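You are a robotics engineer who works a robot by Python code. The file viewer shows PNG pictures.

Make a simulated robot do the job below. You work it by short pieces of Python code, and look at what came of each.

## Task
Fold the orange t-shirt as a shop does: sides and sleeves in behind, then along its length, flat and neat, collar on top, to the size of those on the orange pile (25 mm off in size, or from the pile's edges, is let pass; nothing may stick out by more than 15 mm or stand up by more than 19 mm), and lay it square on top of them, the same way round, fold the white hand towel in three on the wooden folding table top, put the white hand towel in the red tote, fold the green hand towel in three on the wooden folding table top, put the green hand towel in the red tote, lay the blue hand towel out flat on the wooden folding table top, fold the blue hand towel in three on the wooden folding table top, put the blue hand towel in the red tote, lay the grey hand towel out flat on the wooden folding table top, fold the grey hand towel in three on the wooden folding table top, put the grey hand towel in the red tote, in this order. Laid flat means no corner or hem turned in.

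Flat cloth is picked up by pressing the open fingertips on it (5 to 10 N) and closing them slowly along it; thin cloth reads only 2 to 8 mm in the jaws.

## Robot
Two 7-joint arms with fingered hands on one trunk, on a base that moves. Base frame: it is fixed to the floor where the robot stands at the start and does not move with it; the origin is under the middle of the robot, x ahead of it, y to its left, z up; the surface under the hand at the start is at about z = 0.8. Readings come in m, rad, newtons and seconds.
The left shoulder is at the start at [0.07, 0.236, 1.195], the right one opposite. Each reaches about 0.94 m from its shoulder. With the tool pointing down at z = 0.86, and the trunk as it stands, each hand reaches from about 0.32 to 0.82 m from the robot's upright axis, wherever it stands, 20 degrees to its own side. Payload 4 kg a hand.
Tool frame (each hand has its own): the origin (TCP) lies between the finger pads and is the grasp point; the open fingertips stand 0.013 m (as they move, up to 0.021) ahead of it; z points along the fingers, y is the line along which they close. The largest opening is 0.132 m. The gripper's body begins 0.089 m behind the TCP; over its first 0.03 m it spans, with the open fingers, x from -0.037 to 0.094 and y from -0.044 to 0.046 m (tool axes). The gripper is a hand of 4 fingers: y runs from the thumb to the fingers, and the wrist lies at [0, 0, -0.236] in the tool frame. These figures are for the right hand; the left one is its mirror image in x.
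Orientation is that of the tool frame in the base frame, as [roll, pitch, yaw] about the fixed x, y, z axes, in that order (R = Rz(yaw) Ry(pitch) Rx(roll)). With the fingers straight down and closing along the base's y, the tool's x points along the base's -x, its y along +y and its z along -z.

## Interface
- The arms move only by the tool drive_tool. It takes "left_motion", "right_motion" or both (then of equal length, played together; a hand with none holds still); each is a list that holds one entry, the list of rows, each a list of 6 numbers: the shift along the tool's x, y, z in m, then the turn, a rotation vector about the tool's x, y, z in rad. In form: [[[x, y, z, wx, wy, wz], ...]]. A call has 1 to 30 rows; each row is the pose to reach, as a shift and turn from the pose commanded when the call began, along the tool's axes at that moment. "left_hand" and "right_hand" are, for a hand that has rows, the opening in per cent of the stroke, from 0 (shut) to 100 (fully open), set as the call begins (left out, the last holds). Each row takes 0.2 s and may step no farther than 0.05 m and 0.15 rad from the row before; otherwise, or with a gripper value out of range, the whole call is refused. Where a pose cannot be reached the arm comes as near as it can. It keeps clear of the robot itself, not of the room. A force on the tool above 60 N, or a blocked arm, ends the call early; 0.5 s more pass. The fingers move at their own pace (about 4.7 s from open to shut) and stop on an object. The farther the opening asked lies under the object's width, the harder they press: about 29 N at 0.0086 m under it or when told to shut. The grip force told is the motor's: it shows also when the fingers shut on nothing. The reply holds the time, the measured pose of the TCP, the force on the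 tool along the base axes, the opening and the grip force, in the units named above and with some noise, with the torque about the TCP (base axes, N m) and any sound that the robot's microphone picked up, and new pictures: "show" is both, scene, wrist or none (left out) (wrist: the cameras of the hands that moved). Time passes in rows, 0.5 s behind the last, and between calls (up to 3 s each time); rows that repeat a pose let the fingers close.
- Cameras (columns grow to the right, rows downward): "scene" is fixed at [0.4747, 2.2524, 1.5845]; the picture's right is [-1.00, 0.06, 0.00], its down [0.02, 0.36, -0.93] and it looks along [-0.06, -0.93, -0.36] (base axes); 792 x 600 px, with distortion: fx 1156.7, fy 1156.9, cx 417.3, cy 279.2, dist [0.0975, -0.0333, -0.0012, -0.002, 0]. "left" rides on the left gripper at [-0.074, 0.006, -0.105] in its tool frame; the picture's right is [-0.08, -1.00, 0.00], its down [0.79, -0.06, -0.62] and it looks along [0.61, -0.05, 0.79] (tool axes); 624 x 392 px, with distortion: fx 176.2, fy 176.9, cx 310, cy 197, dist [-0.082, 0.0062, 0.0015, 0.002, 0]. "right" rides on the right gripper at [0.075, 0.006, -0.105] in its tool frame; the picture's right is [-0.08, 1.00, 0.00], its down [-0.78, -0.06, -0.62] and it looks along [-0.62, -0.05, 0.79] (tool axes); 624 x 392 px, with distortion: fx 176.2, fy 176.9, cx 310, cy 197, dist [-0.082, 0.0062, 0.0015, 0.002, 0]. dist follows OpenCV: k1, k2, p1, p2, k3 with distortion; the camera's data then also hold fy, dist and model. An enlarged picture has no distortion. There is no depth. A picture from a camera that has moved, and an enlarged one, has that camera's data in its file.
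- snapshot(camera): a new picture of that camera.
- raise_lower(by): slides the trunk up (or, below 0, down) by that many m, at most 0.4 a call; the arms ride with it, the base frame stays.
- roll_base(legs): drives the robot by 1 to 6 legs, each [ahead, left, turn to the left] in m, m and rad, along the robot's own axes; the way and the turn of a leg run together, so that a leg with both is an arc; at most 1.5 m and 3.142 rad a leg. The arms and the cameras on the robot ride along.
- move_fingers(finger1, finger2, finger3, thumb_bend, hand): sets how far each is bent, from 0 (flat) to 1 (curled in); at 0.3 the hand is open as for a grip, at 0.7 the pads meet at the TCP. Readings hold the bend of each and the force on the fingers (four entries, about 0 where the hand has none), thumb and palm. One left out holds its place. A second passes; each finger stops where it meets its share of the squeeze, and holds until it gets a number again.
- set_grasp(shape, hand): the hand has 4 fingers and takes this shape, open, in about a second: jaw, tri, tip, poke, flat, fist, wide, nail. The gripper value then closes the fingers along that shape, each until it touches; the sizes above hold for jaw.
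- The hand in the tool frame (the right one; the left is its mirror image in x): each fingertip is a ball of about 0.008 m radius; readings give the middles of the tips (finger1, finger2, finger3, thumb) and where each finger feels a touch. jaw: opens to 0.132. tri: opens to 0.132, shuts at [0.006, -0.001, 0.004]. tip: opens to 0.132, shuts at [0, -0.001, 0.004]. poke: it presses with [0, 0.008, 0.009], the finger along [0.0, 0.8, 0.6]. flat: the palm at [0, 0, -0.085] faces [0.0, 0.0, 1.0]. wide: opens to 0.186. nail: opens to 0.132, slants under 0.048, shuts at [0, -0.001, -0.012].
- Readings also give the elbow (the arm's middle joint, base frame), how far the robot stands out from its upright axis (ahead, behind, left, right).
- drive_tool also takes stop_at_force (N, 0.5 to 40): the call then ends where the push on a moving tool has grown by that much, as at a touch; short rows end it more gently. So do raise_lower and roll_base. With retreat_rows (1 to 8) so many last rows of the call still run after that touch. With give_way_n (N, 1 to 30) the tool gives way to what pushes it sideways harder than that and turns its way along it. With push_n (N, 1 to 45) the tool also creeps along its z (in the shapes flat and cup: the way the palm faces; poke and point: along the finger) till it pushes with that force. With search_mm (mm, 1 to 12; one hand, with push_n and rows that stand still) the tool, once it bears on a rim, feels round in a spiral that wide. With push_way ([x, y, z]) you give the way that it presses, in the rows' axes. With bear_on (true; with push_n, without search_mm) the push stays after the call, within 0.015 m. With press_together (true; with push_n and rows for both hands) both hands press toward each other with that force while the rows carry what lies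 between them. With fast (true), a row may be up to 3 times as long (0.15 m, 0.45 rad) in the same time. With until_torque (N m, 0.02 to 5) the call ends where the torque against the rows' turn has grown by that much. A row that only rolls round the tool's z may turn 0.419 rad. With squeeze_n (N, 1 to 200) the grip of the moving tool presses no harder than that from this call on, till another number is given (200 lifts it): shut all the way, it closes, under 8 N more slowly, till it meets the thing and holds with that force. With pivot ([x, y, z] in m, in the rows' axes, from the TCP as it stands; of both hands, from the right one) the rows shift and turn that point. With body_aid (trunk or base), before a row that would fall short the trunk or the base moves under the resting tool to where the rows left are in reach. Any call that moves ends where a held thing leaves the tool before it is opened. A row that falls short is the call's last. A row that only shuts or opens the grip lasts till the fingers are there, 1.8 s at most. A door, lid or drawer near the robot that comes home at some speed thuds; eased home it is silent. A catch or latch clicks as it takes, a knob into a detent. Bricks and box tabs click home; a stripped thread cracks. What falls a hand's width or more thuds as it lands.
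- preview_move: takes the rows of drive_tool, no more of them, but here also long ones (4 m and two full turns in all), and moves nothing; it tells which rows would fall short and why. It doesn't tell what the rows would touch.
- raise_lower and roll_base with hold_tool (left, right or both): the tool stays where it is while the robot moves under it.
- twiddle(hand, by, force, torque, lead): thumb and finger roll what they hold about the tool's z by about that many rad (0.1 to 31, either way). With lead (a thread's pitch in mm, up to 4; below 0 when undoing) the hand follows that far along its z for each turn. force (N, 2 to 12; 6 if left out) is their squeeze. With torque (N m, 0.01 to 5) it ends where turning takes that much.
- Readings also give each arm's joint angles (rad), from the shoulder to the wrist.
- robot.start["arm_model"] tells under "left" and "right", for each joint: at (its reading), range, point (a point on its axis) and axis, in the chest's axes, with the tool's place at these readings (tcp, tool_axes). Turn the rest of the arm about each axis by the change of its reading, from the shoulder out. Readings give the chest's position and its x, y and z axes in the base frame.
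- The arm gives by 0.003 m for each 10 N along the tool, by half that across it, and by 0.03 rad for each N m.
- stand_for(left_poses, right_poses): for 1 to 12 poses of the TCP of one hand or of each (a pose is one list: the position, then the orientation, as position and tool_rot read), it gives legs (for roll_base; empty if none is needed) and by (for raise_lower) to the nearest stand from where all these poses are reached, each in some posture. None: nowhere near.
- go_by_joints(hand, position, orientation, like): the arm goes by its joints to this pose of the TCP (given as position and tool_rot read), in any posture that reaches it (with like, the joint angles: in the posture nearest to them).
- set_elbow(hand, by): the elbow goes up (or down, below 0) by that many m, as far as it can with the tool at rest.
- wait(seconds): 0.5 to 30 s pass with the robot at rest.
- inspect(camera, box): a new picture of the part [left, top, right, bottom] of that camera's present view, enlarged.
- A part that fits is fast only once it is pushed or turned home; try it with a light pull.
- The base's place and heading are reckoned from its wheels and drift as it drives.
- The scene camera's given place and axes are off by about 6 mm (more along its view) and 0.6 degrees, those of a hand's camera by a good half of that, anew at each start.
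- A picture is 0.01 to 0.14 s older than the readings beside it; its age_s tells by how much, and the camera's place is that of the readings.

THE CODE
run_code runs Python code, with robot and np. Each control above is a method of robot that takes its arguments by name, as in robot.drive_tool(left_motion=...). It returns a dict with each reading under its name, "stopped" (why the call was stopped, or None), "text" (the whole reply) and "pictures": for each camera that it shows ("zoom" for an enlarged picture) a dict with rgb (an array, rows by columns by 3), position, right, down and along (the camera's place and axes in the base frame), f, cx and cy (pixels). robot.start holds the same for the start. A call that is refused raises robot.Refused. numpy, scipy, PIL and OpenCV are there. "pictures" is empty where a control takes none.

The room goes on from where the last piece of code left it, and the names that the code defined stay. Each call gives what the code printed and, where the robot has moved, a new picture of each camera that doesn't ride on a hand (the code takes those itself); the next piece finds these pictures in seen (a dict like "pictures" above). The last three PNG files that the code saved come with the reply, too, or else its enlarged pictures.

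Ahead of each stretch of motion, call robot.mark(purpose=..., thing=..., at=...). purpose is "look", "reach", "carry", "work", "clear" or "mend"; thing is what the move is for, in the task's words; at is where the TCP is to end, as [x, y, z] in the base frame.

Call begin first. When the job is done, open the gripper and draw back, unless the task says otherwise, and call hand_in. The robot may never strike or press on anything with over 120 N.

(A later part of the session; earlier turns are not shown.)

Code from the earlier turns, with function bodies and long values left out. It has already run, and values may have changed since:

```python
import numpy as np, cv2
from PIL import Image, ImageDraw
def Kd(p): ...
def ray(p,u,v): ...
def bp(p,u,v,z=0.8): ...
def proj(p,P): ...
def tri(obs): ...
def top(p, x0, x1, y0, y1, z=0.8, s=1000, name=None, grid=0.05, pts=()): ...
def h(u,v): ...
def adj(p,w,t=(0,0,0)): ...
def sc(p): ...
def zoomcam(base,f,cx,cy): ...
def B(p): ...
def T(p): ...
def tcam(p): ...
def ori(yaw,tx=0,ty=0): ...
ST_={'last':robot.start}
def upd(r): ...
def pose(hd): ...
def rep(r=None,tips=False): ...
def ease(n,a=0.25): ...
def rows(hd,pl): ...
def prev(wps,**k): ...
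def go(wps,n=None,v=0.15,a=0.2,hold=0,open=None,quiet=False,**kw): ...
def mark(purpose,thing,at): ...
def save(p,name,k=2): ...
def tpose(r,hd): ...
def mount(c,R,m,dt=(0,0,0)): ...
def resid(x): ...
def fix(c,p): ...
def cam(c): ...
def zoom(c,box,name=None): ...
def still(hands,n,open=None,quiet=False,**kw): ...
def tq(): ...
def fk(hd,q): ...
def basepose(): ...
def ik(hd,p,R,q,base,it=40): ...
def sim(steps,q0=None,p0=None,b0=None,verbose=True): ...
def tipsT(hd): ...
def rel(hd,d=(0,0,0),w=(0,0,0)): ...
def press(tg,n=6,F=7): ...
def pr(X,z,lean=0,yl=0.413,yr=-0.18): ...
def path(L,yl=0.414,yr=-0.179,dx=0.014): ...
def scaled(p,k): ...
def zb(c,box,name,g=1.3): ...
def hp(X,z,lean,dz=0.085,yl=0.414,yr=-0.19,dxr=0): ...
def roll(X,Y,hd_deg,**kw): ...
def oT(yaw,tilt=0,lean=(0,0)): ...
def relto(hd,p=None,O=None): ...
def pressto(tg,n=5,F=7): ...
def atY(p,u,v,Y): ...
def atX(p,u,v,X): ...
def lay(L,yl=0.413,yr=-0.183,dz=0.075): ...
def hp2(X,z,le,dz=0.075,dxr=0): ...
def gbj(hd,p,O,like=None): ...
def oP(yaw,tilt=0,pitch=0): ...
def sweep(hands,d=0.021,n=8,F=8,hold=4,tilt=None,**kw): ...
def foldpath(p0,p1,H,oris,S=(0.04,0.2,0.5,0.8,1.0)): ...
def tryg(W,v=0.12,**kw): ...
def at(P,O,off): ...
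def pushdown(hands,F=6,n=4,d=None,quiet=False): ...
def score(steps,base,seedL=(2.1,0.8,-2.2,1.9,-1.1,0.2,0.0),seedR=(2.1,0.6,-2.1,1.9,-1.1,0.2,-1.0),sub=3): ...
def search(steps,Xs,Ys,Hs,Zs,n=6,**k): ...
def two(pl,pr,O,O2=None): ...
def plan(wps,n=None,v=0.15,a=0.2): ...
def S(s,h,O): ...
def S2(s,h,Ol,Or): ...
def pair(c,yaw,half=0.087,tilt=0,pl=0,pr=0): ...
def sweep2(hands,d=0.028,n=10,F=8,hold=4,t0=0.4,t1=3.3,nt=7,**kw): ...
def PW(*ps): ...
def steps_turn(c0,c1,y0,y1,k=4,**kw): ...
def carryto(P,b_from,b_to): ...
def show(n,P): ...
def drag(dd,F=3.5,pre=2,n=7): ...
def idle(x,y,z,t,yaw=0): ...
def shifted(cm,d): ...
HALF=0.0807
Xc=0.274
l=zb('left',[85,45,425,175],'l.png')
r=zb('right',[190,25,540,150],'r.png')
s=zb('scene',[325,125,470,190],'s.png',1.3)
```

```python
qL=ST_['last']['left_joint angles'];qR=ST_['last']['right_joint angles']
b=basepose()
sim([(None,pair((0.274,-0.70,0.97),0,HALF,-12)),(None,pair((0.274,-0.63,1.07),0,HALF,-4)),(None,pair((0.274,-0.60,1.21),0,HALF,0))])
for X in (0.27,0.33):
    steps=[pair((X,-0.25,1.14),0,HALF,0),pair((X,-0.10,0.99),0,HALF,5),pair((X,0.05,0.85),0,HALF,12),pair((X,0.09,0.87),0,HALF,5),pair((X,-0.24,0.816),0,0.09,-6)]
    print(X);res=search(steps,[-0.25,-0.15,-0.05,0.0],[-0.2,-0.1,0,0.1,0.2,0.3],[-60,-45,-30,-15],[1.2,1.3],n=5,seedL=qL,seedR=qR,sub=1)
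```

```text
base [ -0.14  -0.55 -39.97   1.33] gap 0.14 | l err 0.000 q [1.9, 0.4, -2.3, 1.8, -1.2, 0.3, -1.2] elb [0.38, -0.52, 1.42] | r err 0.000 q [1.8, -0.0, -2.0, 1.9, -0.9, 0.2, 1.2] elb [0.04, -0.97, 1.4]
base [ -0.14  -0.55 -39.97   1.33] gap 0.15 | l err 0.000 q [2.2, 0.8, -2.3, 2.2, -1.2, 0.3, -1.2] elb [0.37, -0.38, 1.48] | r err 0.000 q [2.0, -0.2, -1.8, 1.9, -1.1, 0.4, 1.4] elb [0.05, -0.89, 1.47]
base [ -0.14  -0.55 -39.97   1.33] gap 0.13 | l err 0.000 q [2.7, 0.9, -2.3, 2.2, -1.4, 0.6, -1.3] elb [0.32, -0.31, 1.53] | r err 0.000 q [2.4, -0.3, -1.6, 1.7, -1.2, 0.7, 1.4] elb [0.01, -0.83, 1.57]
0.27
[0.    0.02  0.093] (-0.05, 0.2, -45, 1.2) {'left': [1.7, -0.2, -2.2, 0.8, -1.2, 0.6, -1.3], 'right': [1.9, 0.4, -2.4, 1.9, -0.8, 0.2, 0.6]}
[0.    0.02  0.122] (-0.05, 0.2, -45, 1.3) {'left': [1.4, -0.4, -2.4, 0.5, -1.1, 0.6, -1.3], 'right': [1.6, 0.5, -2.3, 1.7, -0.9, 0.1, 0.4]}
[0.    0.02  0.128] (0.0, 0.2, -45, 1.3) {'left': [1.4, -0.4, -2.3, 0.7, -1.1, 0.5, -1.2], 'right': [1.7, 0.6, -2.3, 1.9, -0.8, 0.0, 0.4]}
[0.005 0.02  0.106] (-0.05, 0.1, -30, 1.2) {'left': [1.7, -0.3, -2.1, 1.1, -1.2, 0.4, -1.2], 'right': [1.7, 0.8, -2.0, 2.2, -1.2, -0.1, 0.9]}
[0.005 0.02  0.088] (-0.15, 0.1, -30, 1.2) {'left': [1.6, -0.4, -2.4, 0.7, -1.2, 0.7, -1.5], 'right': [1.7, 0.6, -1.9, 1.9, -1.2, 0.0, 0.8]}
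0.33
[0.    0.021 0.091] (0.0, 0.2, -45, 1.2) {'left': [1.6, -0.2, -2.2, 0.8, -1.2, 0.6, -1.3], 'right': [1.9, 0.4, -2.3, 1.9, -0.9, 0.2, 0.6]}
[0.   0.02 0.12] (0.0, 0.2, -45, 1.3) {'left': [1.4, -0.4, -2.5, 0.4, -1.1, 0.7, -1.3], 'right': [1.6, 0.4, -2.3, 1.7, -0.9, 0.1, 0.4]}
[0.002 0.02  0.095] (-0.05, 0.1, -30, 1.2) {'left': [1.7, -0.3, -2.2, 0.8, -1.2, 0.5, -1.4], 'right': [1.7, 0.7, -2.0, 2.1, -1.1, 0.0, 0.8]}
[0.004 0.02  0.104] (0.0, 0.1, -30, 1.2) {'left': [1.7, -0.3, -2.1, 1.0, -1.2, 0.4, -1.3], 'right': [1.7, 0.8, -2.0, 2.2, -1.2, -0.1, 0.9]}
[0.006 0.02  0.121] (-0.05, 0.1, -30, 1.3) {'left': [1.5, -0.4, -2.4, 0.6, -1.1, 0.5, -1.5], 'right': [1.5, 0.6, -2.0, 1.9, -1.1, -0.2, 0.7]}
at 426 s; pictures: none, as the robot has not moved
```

```python
mark('mend','orange t-shirt',(0.30,-0.27,1.21))
tryg(PW(pair((0.274,-0.70,0.97),0,HALF,-12),pair((0.274,-0.64,1.07),0,HALF,-4),pair((0.274,-0.62,1.215),0,HALF,0)),v=0.14)
b=basepose();print(b)
roll(b[0]+0.03,b[1]+0.35,b[2])
s=zb('scene',[290,0,530,220],'s.png',1.2)
```

```text
t 430.0 stopped None base [-0.0906, -0.563, -0.606] chest z 1.328
  left [ 0.354  -0.6218  1.2158] z [-0.    0.01 -1.  ] y [-0.    1.    0.01] F [ 0.2 -0.   0.1] w 0.0139 g 28.8 ff [0.0, 0.0, 0.0, 0.1, 0.0, 0.0] q [ 2.62  0.81 -2.22  2.14 -1.38  0.65 -1.28] elb [ 0.33 -0.33  1.54]
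  right [ 0.1934 -0.6197  1.2155] z [-0.  0. -1.] y [-0.  1.  0.] F [-0.1  0.5 -0.9] w 0.0125 g 29.3 ff [0.0, 0.1, 0.1, 0.0, 0.0, 0.0] q [ 2.37 -0.19 -1.57  1.77 -1.2   0.72  1.4 ] elb [ 0.   -0.85  1.57]
[ -0.14173534  -0.55234813 -39.97124238   1.328     ]
t 433.1 stopped None base [-0.0929, -0.1974, -0.609] chest z 1.3279
  left [ 0.3827 -0.2627  1.2156] z [-0.    0.01 -1.  ] y [-0.    1.    0.01] F [-0.  -0.4 -0.5] w 0.0139 g 29.1 ff [0.0, 0.0, 0.0, 0.0, 0.0, 0.0] q [ 2.61  0.81 -2.22  2.14 -1.38  0.65 -1.28] elb [0.36 0.03 1.54]
  right [ 0.2224 -0.2606  1.2153] z [ 0. -0. -1.] y [-0.  1. -0.] F [ 0.1  0.2 -0.5] w 0.0125 g 28.6 ff [0.0, 0.1, 0.1, 0.1, 0.0, 0.1] q [ 2.37 -0.19 -1.58  1.77 -1.2   0.72  1.4 ] elb [ 0.03 -0.49  1.57]
base now [ -0.111  -0.188 -40.143   1.328]
at 434 s; pictures: scene, s.png
```

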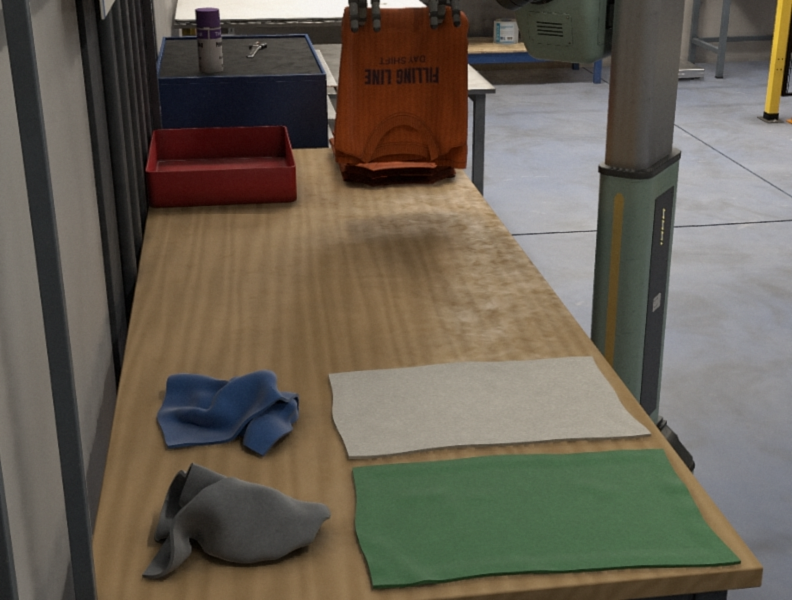

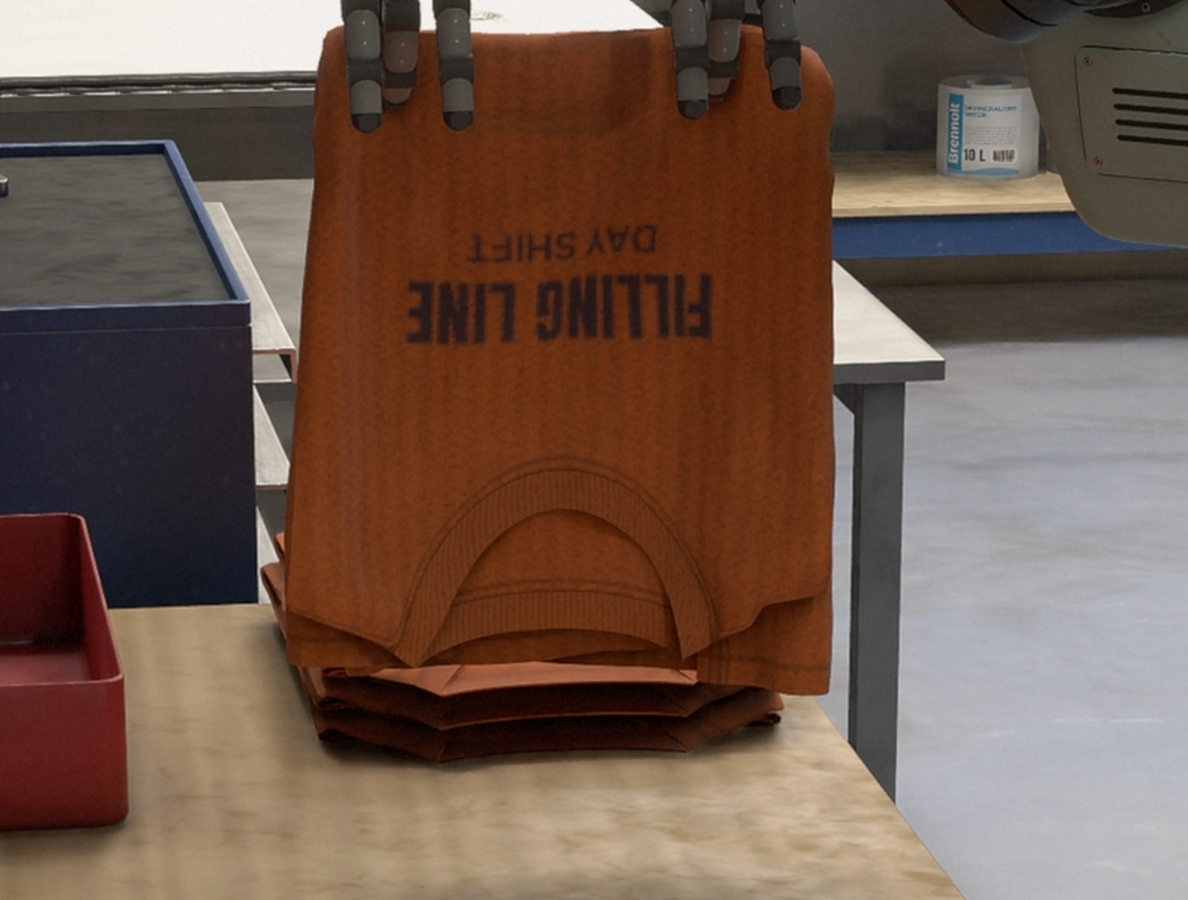

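```python
b=basepose();Xc=0.302
for b2 in ([-0.04,0.15,-43,b[3]-0.08],[-0.02,0.12,-40,b[3]-0.08],[-0.02,0.17,-45,b[3]-0.08]):
  print()
  sim([([b[0],b[1],b[2],b[3]-0.08],pair((Xc,-0.262,1.135),0,HALF)),(b2,{}),(None,pair((Xc,-0.21,1.085),0,HALF,2)),(None,pair((Xc,-0.09,0.985),0,HALF,6)),(None,pair((Xc,0.05,0.85),0,HALF,12)),(None,pair((Xc,0.10,0.86),0,HALF,0)),(None,pair((Xc,-0.1,0.92),0,0.09,0)),(None,pair((Xc,-0.255,0.816),0,0.09,-6))])
```

```text
base [ -0.11  -0.19 -40.14   1.25] gap 0.13 | l err 0.000 q [2.7, 0.8, -2.3, 2.1, -1.3, 0.7, -1.3] elb [0.35, 0.03, 1.47] | r err 0.000 q [2.4, -0.2, -1.6, 1.8, -1.1, 0.8, 1.4] elb [0.02, -0.48, 1.5]
base [ -0.04   0.15 -43.     1.25] gap 0.12 | l err 0.000 q [2.3, -0.1, -2.3, 1.2, -1.1, 1.0, -1.2] elb [0.32, 0.04, 1.46] | r err 0.000 q [2.5, 0.4, -2.2, 1.9, -1.1, 0.7, 0.7] elb [-0.07, -0.3, 1.5]
base [ -0.04   0.15 -43.     1.25] gap 0.12 | l err 0.000 q [2.3, 0.1, -2.2, 1.5, -1.1, 0.7, -1.0] elb [0.38, 0.1, 1.46] | r err 0.000 q [2.4, 0.3, -2.1, 2.1, -1.1, 0.6, 0.9] elb [-0.04, -0.3, 1.49]
base [ -0.04   0.15 -43.     1.25] gap 0.14 | l err 0.000 q [2.2, 0.5, -2.2, 2.1, -1.0, 0.3, -0.9] elb [0.46, 0.19, 1.42] | r err 0.000 q [2.2, 0.0, -2.0, 2.2, -1.0, 0.3, 1.3] elb [0.07, -0.25, 1.45]
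base [ -0.04   0.15 -43.     1.25] gap 0.16 | l err 0.000 q [1.9, 0.9, -2.4, 2.4, -0.9, -0.3, -1.2] elb [0.51, 0.32, 1.3] | r err 0.012 q [1.6, -0.4, -1.9, 1.9, -1.4, -0.1, 1.5] elb [0.18, -0.17, 1.25]
base [ -0.04   0.15 -43.     1.25] gap 0.16 | l err 0.000 q [1.9, 0.9, -2.3, 2.4, -1.1, -0.2, -1.1] elb [0.51, 0.32, 1.3] | r err 0.010 q [1.6, -0.4, -1.8, 1.9, -1.3, -0.1, 1.5] elb [0.18, -0.17, 1.25]
base [ -0.04   0.15 -43.     1.25] gap 0.16 | l err 0.000 q [1.9, 0.4, -2.1, 1.9, -1.1, 0.2, -1.0] elb [0.48, 0.15, 1.34] | r err 0.000 q [1.9, 0.2, -1.9, 2.1, -1.2, 0.1, 1.2] elb [0.07, -0.32, 1.34]
base [ -0.04   0.15 -43.     1.25] gap 0.15 | l err 0.000 q [1.6, -0.2, -2.3, 0.9, -1.1, 0.5, -1.2] elb [0.35, -0.02, 1.24] | r err 0.000 q [1.7, 0.5, -2.2, 1.8, -1.0, 0.1, 0.6] elb [-0.01, -0.39, 1.28]

base [ -0.11  -0.19 -40.14   1.25] gap 0.13 | l err 0.000 q [2.7, 0.8, -2.3, 2.1, -1.3, 0.7, -1.3] elb [0.35, 0.03, 1.47] | r err 0.000 q [2.4, -0.2, -1.6, 1.8, -1.1, 0.8, 1.4] elb [0.02, -0.48, 1.5]
base [ -0.02   0.12 -40.     1.25] gap 0.12 | l err 0.000 q [2.3, -0.1, -2.2, 1.3, -1.1, 0.9, -1.1] elb [0.35, 0.04, 1.47] | r err 0.000 q [2.5, 0.5, -2.1, 2.1, -1.2, 0.7, 0.8] elb [-0.06, -0.35, 1.49]
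base [ -0.02   0.12 -40.     1.25] gap 0.12 | l err 0.000 q [2.3, 0.1, -2.1, 1.6, -1.0, 0.7, -0.9] elb [0.4, 0.09, 1.47] | r err 0.000 q [2.4, 0.4, -2.0, 2.2, -1.1, 0.6, 1.0] elb [-0.02, -0.34, 1.49]
base [ -0.02   0.12 -40.     1.25] gap 0.14 | l err 0.000 q [2.2, 0.5, -2.2, 2.2, -0.9, 0.2, -0.8] elb [0.47, 0.18, 1.42] | r err 0.000 q [2.2, 0.0, -1.9, 2.3, -1.0, 0.3, 1.5] elb [0.11, -0.27, 1.46]
base [ -0.02   0.12 -40.     1.25] gap 0.16 | l err 0.000 q [1.9, 0.9, -2.4, 2.4, -0.8, -0.4, -1.2] elb [0.52, 0.32, 1.3] | r err 0.021 q [1.6, -0.4, -1.9, 2.0, -1.4, -0.1, 1.6] elb [0.22, -0.18, 1.24]
base [ -0.02   0.12 -40.     1.25] gap 0.16 | l err 0.000 q [1.9, 0.9, -2.3, 2.4, -1.1, -0.2, -1.0] elb [0.52, 0.31, 1.3] | r err 0.019 q [1.5, -0.4, -1.8, 1.9, -1.4, -0.1, 1.6] elb [0.22, -0.18, 1.21]
base [ -0.02   0.12 -40.     1.25] gap 0.16 | l err 0.000 q [1.9, 0.4, -2.1, 2.0, -1.1, 0.2, -0.9] elb [0.5, 0.14, 1.35] | r err 0.000 q [1.8, 0.2, -1.9, 2.3, -1.2, 0.0, 1.4] elb [0.12, -0.35, 1.33]
base [ -0.02   0.12 -40.     1.25] gap 0.15 | l err 0.000 q [1.6, -0.2, -2.2, 1.1, -1.1, 0.4, -1.2] elb [0.39, -0.03, 1.25] | r err 0.000 q [1.7, 0.6, -2.2, 2.0, -1.0, -0.0, 0.7] elb [0.01, -0.43, 1.27]

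base [ -0.11  -0.19 -40.14   1.25] gap 0.13 | l err 0.000 q [2.7, 0.8, -2.3, 2.1, -1.3, 0.7, -1.3] elb [0.35, 0.03, 1.47] | r err 0.000 q [2.4, -0.2, -1.6, 1.8, -1.1, 0.8, 1.4] elb [0.02, -0.48, 1.5]
base [ -0.02   0.17 -45.     1.25] gap 0.12 | l err 0.000 q [2.3, -0.1, -2.3, 1.1, -1.1, 1.0, -1.1] elb [0.33, 0.04, 1.46] | r err 0.000 q [2.5, 0.4, -2.2, 1.9, -1.1, 0.7, 0.6] elb [-0.07, -0.28, 1.5]
base [ -0.02   0.17 -45.     1.25] gap 0.12 | l err 0.000 q [2.3, 0.1, -2.1, 1.5, -1.1, 0.7, -0.9] elb [0.4, 0.1, 1.46] | r err 0.000 q [2.4, 0.4, -2.1, 2.1, -1.1, 0.6, 0.8] elb [-0.05, -0.28, 1.49]
base [ -0.02   0.17 -45.     1.25] gap 0.14 | l err 0.000 q [2.2, 0.5, -2.2, 2.1, -1.0, 0.3, -0.8] elb [0.48, 0.18, 1.42] | r err 0.000 q [2.2, 0.1, -2.0, 2.2, -1.0, 0.3, 1.3] elb [0.06, -0.24, 1.45]
base [ -0.02   0.17 -45.     1.25] gap 0.16 | l err 0.000 q [1.9, 0.9, -2.4, 2.4, -0.8, -0.3, -1.1] elb [0.54, 0.3, 1.3] | r err 0.004 q [1.6, -0.4, -1.9, 1.9, -1.4, -0.1, 1.5] elb [0.19, -0.15, 1.25]
base [ -0.02   0.17 -45.     1.25] gap 0.16 | l err 0.000 q [1.9, 0.9, -2.3, 2.4, -1.1, -0.2, -0.9] elb [0.54, 0.3, 1.3] | r err 0.002 q [1.7, -0.4, -1.9, 2.0, -1.2, -0.1, 1.5] elb [0.19, -0.16, 1.27]
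base [ -0.02   0.17 -45.     1.25] gap 0.16 | l err 0.000 q [1.9, 0.4, -2.1, 1.9, -1.1, 0.2, -0.9] elb [0.49, 0.14, 1.34] | r err 0.000 q [1.9, 0.2, -1.9, 2.2, -1.1, 0.1, 1.1] elb [0.06, -0.31, 1.35]
base [ -0.02   0.17 -45.     1.25] gap 0.15 | l err 0.000 q [1.6, -0.2, -2.3, 0.9, -1.1, 0.5, -1.2] elb [0.36, -0.02, 1.24] | r err 0.000 q [1.7, 0.5, -2.2, 1.8, -1.0, 0.1, 0.5] elb [-0.01, -0.37, 1.28]
at 434 s; pictures: none, as the robot has not moved
```

```python
mark('mend','orange t-shirt',(Xc,0.045,0.85))
upd(robot.raise_lower(by=-0.08));rep()
roll(-0.02,0.19,-44,hold_tool='both')
tryg(PW(pair((Xc,-0.235,1.108),0,HALF,0),pair((Xc,-0.17,1.07),0,HALF,2),pair((Xc,-0.07,0.985),0,HALF,6),pair((Xc,0.045,0.85),0,HALF,12)),v=0.12)
s=zb('scene',[310,120,530,260],'s.png',1.2);l=zb('left',None,'l.png');r=zb('right',None,'r.png')
```

```text
t 436.0 stopped None base [-0.0929, -0.1976, -0.609] chest z 1.2485
  left [ 0.3821 -0.2637  1.1361] z [-0.    0.01 -1.  ] y [-0.    1.    0.01] F [-0.  -0.2  0. ] w 0.0139 g 29.5 ff [0.0, 0.0, 0.0, 0.0, 0.0, 0.1] q [ 2.61  0.81 -2.21  2.14 -1.38  0.65 -1.28] elb [0.36 0.03 1.46]
  right [ 0.2216 -0.2614  1.1361] z [-0.  0. -1.] y [-0.  1.  0.] F [-0.2  0.4 -0.8] w 0.0125 g 28.7 ff [0.0, 0.1, 0.0, 0.0, 0.0, 0.0] q [ 2.37 -0.19 -1.57  1.77 -1.2   0.72  1.4 ] elb [ 0.03 -0.49  1.49]
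t 444.8 stopped None base [-0.0411, 0.1905, -0.676] chest z 1.2478
  left [ 0.378  -0.2578  1.1361] z [ 0.    0.01 -1.  ] y [0.   1.   0.01] F [-0.2 -0.2  0. ] w 0.0139 g 28.9 ff [0.0, 0.0, 0.0, 0.1, 0.1, 0.0] q [ 2.24 -0.25 -2.28  0.95 -1.25  1.02 -1.25] elb [0.31 0.05 1.44]
  right [ 0.2178 -0.2557  1.135 ] z [-0.  0. -1.] y [-0.01  1.    0.  ] F [ 0.4  0.8 -0.9] w 0.0125 g 29.1 ff [0.1, 0.1, 0.0, 0.0, 0.1, 0.0] q [ 2.4   0.52 -2.05  1.89 -1.33  0.65  0.51] elb [-0.08 -0.29  1.47]
base now [ -0.023   0.193 -43.982   1.248]
t 450.2 stopped None base [-0.0411, 0.1905, -0.676] chest z 1.2487
  left [0.3834 0.0467 0.8493] z [-0.   -0.21 -0.98] y [ 0.    0.98 -0.21] F [-0.  -0.2  0.2] w 0.0139 g 29.4 ff [0.1, 0.0, 0.0, 0.1, 0.0, 0.0] q [ 1.76  0.84 -2.17  2.31 -0.95 -0.32 -1.04] elb [0.54 0.32 1.28]
  right [0.2224 0.0459 0.8491] z [ 0.   -0.21 -0.98] y [-0.01  0.98 -0.21] F [-0.1 -0.2 -0.5] w 0.0128 g 29.0 ff [0.1, 0.1, 0.0, 0.0, 0.1, 0.1] q [ 1.85 -0.4  -2.03  2.02 -1.16 -0.    1.59] elb [ 0.19 -0.12  1.32]
at 451 s; pictures: scene, s.png, l.png, r.png
```

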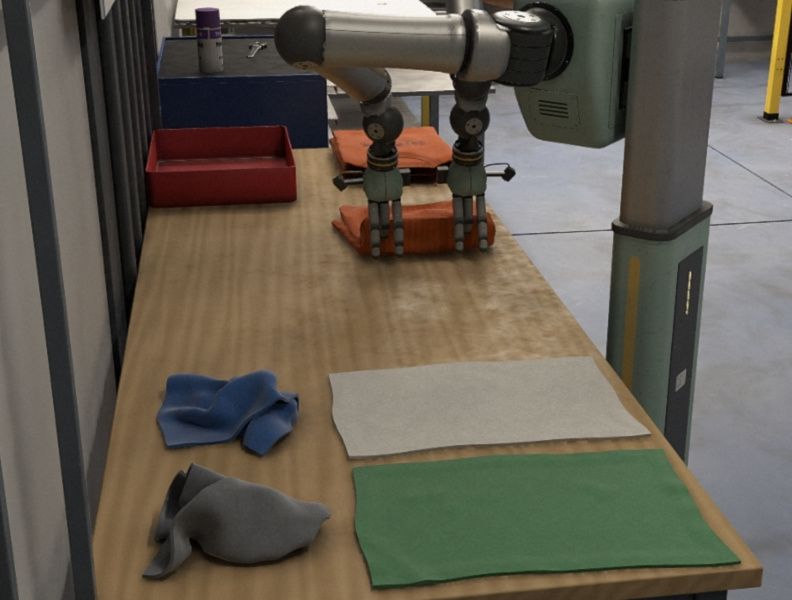

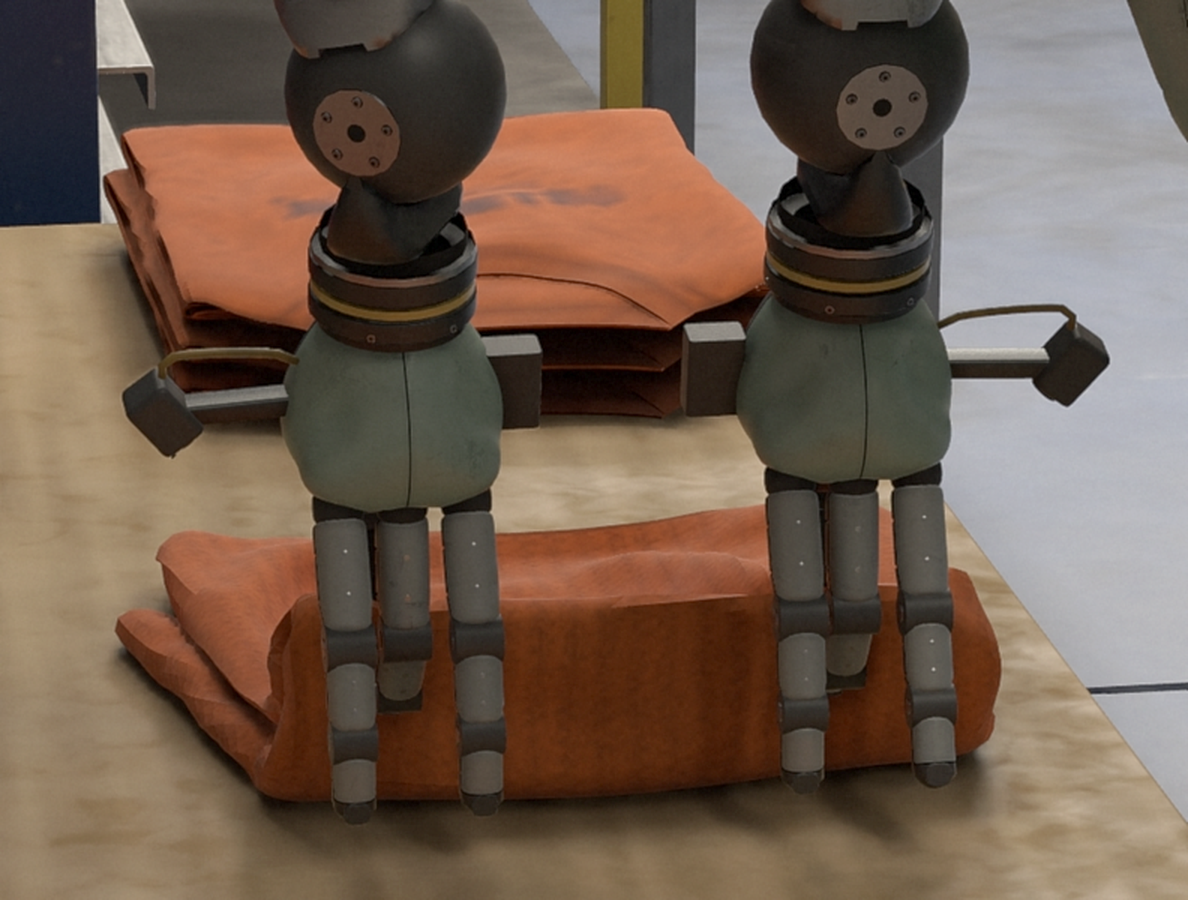

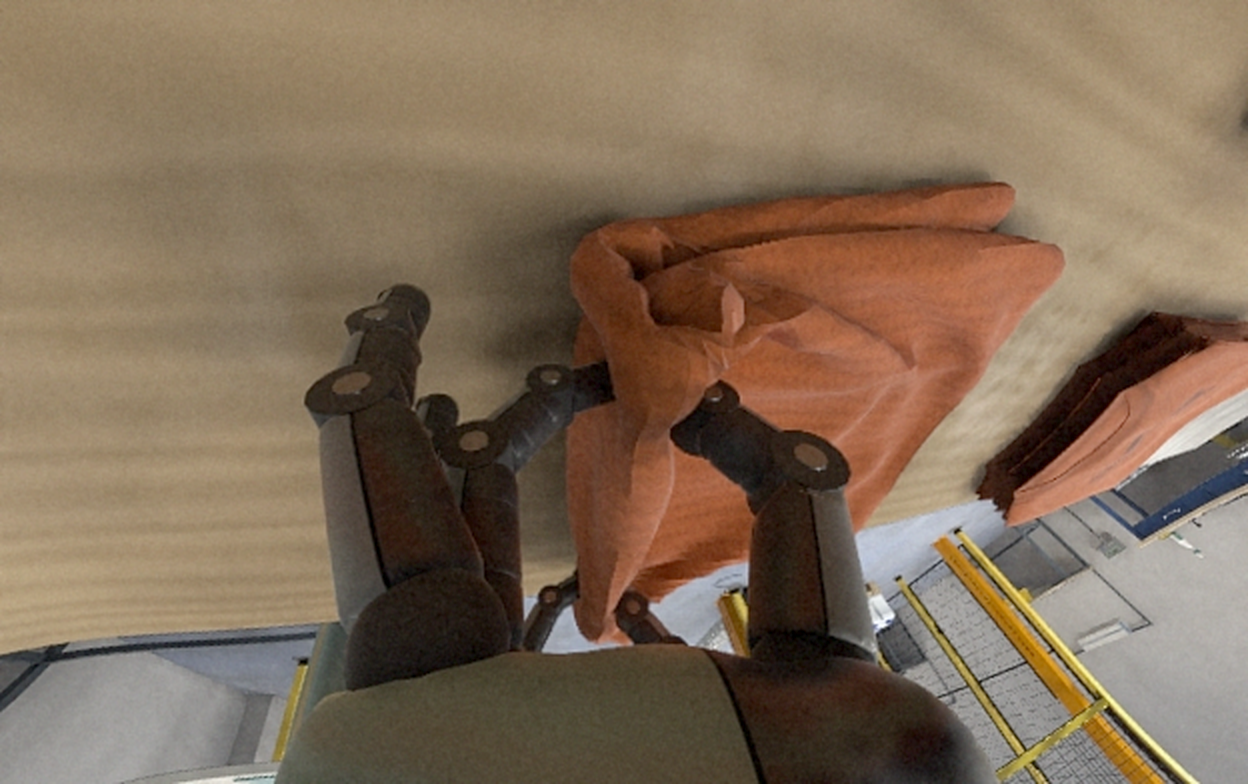

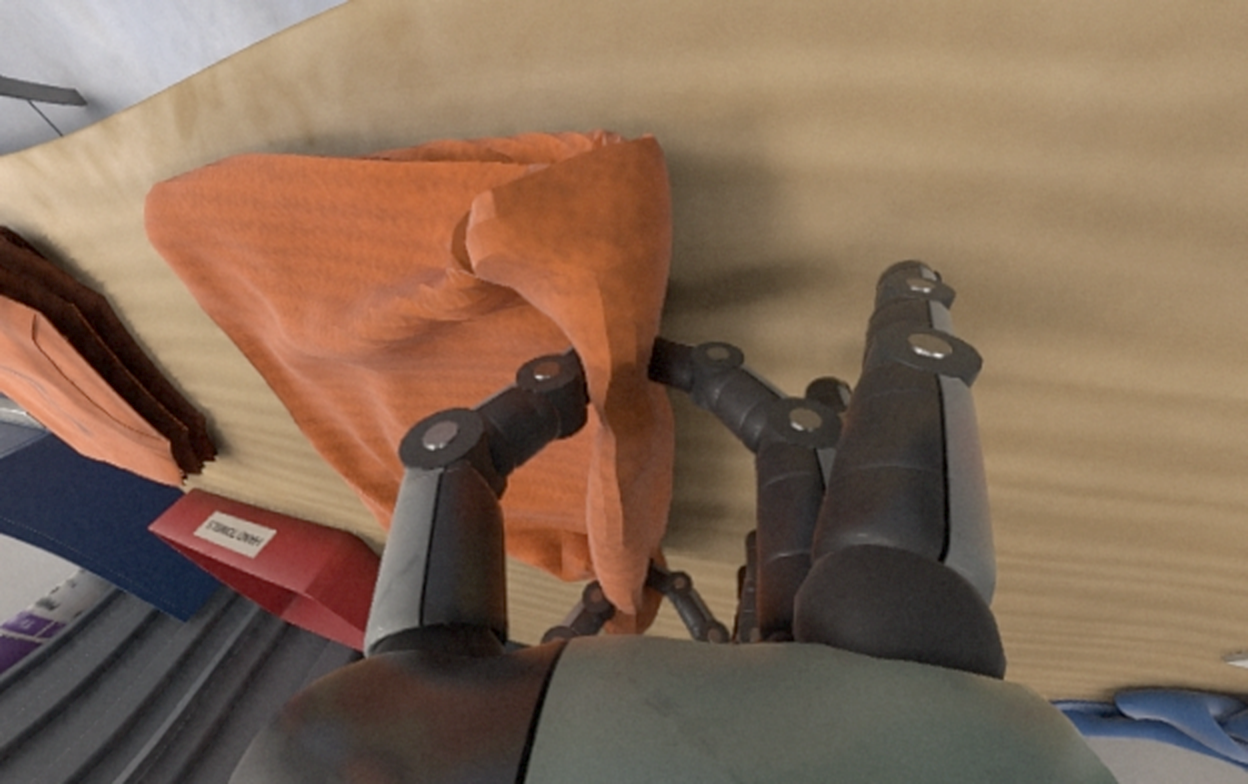

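```python
W1=PW(pair((Xc,0.08,0.832),0,HALF,6))
W2=PW(pair((Xc,0.12,0.835),0,HALF,-2),pair((Xc,0.135,0.84),0,HALF,-8))
prev(PW(pair((Xc,0.08,0.832),0,HALF,6),pair((Xc,0.12,0.835),0,HALF,-2),pair((Xc,0.135,0.84),0,HALF,-8)))
```

```text
every row is in reach
left fingertips at the last pose, as now bent (base frame): [[0.385, 0.249, 0.847], [0.368, 0.178, 0.84], [0.339, 0.244, 0.846], [0.37, 0.158, 0.836]]
right fingertips at the last pose, as now bent (base frame): [[0.178, 0.241, 0.853], [0.207, 0.167, 0.839], [0.224, 0.235, 0.847], [0.209, 0.145, 0.837]]
at 451 s; pictures: scene
```

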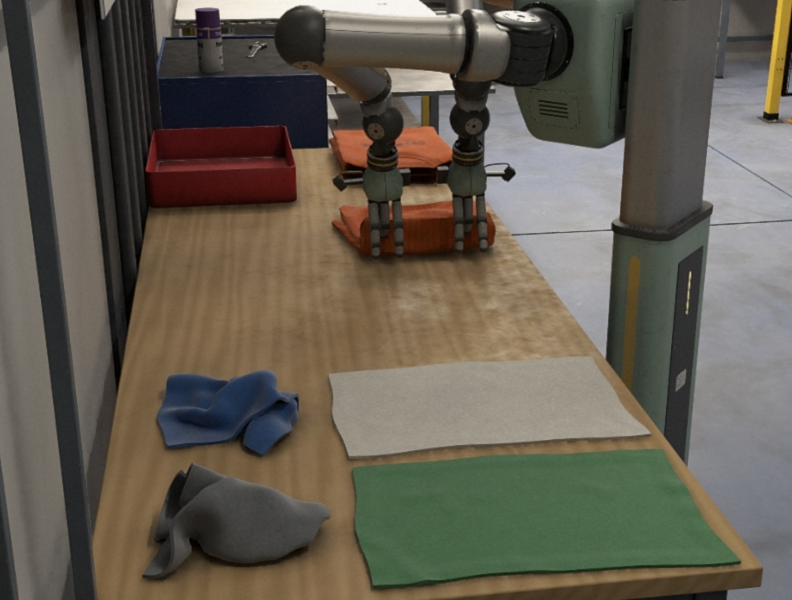

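```python
mark('mend','orange t-shirt',(Xc,0.135,0.84))
go(W1,v=0.08,quiet=True)
go(W2,n=7,open=45,quiet=True)
mark('mend','orange t-shirt',(Xc,-0.17,0.93))
tryg(PW(pair((Xc,0.12,0.90),0,0.085,-8),pair((Xc,0.0,0.95),0,0.09,-6),pair((Xc,-0.17,0.94),0,0.09,-6)),v=0.2)
l=zb('left',None,'l.png');r=zb('right',None,'r.png');s=zb('scene',[310,150,530,280],'s.png',1.2)
```

```text
t 457.8 stopped None base [-0.0411, 0.1905, -0.676] chest z 1.2528
  left [ 0.3916 -0.1707  0.9398] z [-0.    0.11 -0.99] y [0.   0.99 0.11] F [ 0.1 -0.2  0.8] w 0.0601 g 0.0 ff [0.0, 0.0, 0.1, 0.1, 0.0, 0.0] q [ 1.88  0.04 -2.09  1.38 -1.24  0.45 -1.08] elb [0.42 0.07 1.35]
  right [ 0.2131 -0.1704  0.9406] z [ 0.    0.1  -0.99] y [0.   0.99 0.1 ] F [ 0.   0.5 -0.2] w 0.0603 g 0.0 ff [0.0, 0.1, 0.0, 0.0, 0.0, 0.0] q [ 1.84  0.54 -1.9   2.09 -1.22  0.18  0.77] elb [-0.02 -0.35  1.33]
at 458 s; pictures: scene, l.png, r.png, s.png
```

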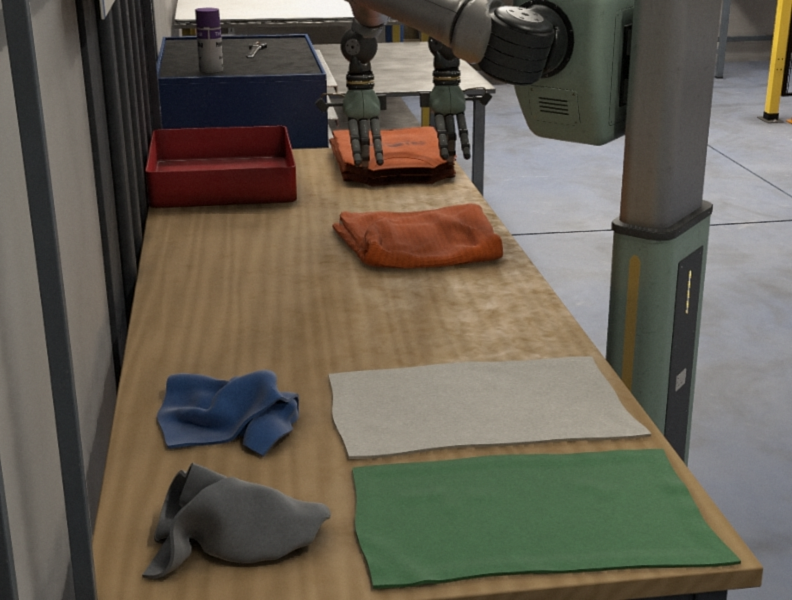

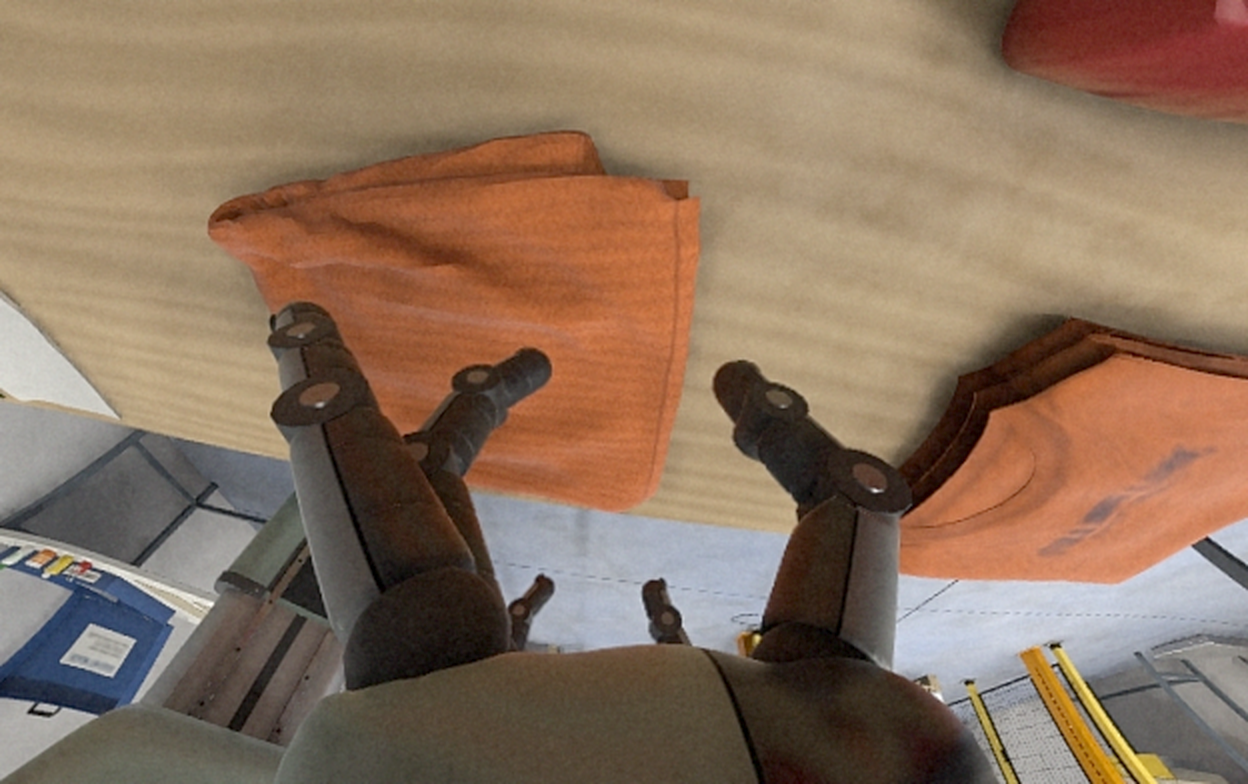

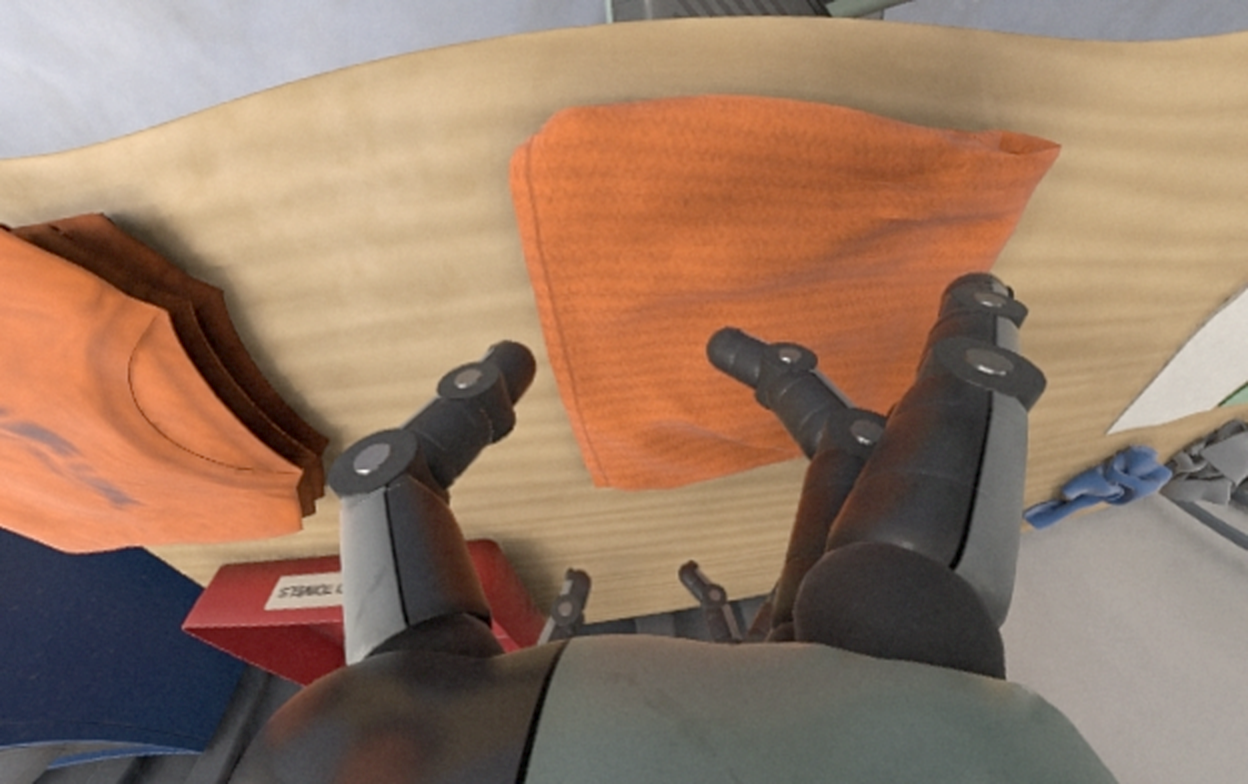

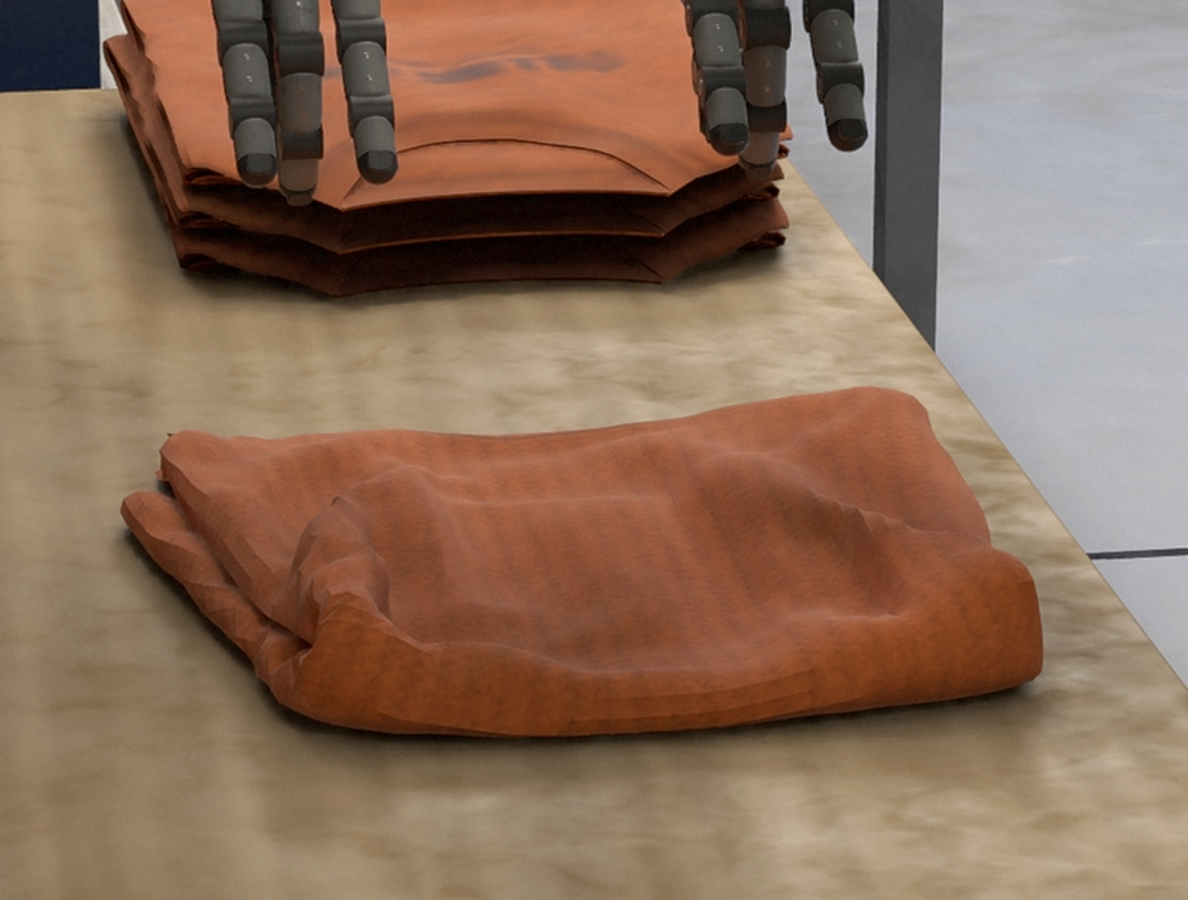

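```python
l=zb('left',[90,45,380,265],'l.png');r=zb('right',[240,30,545,255],'r.png')
top(l,0.10,0.50,-0.30,0.18,0.812,2200,'tl.png',0.02);top(r,0.10,0.50,-0.30,0.18,0.815,2200,'tr.png',0.02)
l2=zb('left',[290,75,380,265],'l2.png');
print(tri([(cam('left'),350,99),(cam('right'),298,243)]))
```

```text
(array([ 0.43777215, -0.19818886,  0.81925214]), [np.float64(0.0024240487981753724), np.float64(0.002424048798175368)])
at 458 s; pictures: tl.png, tr.png, l2.png
```

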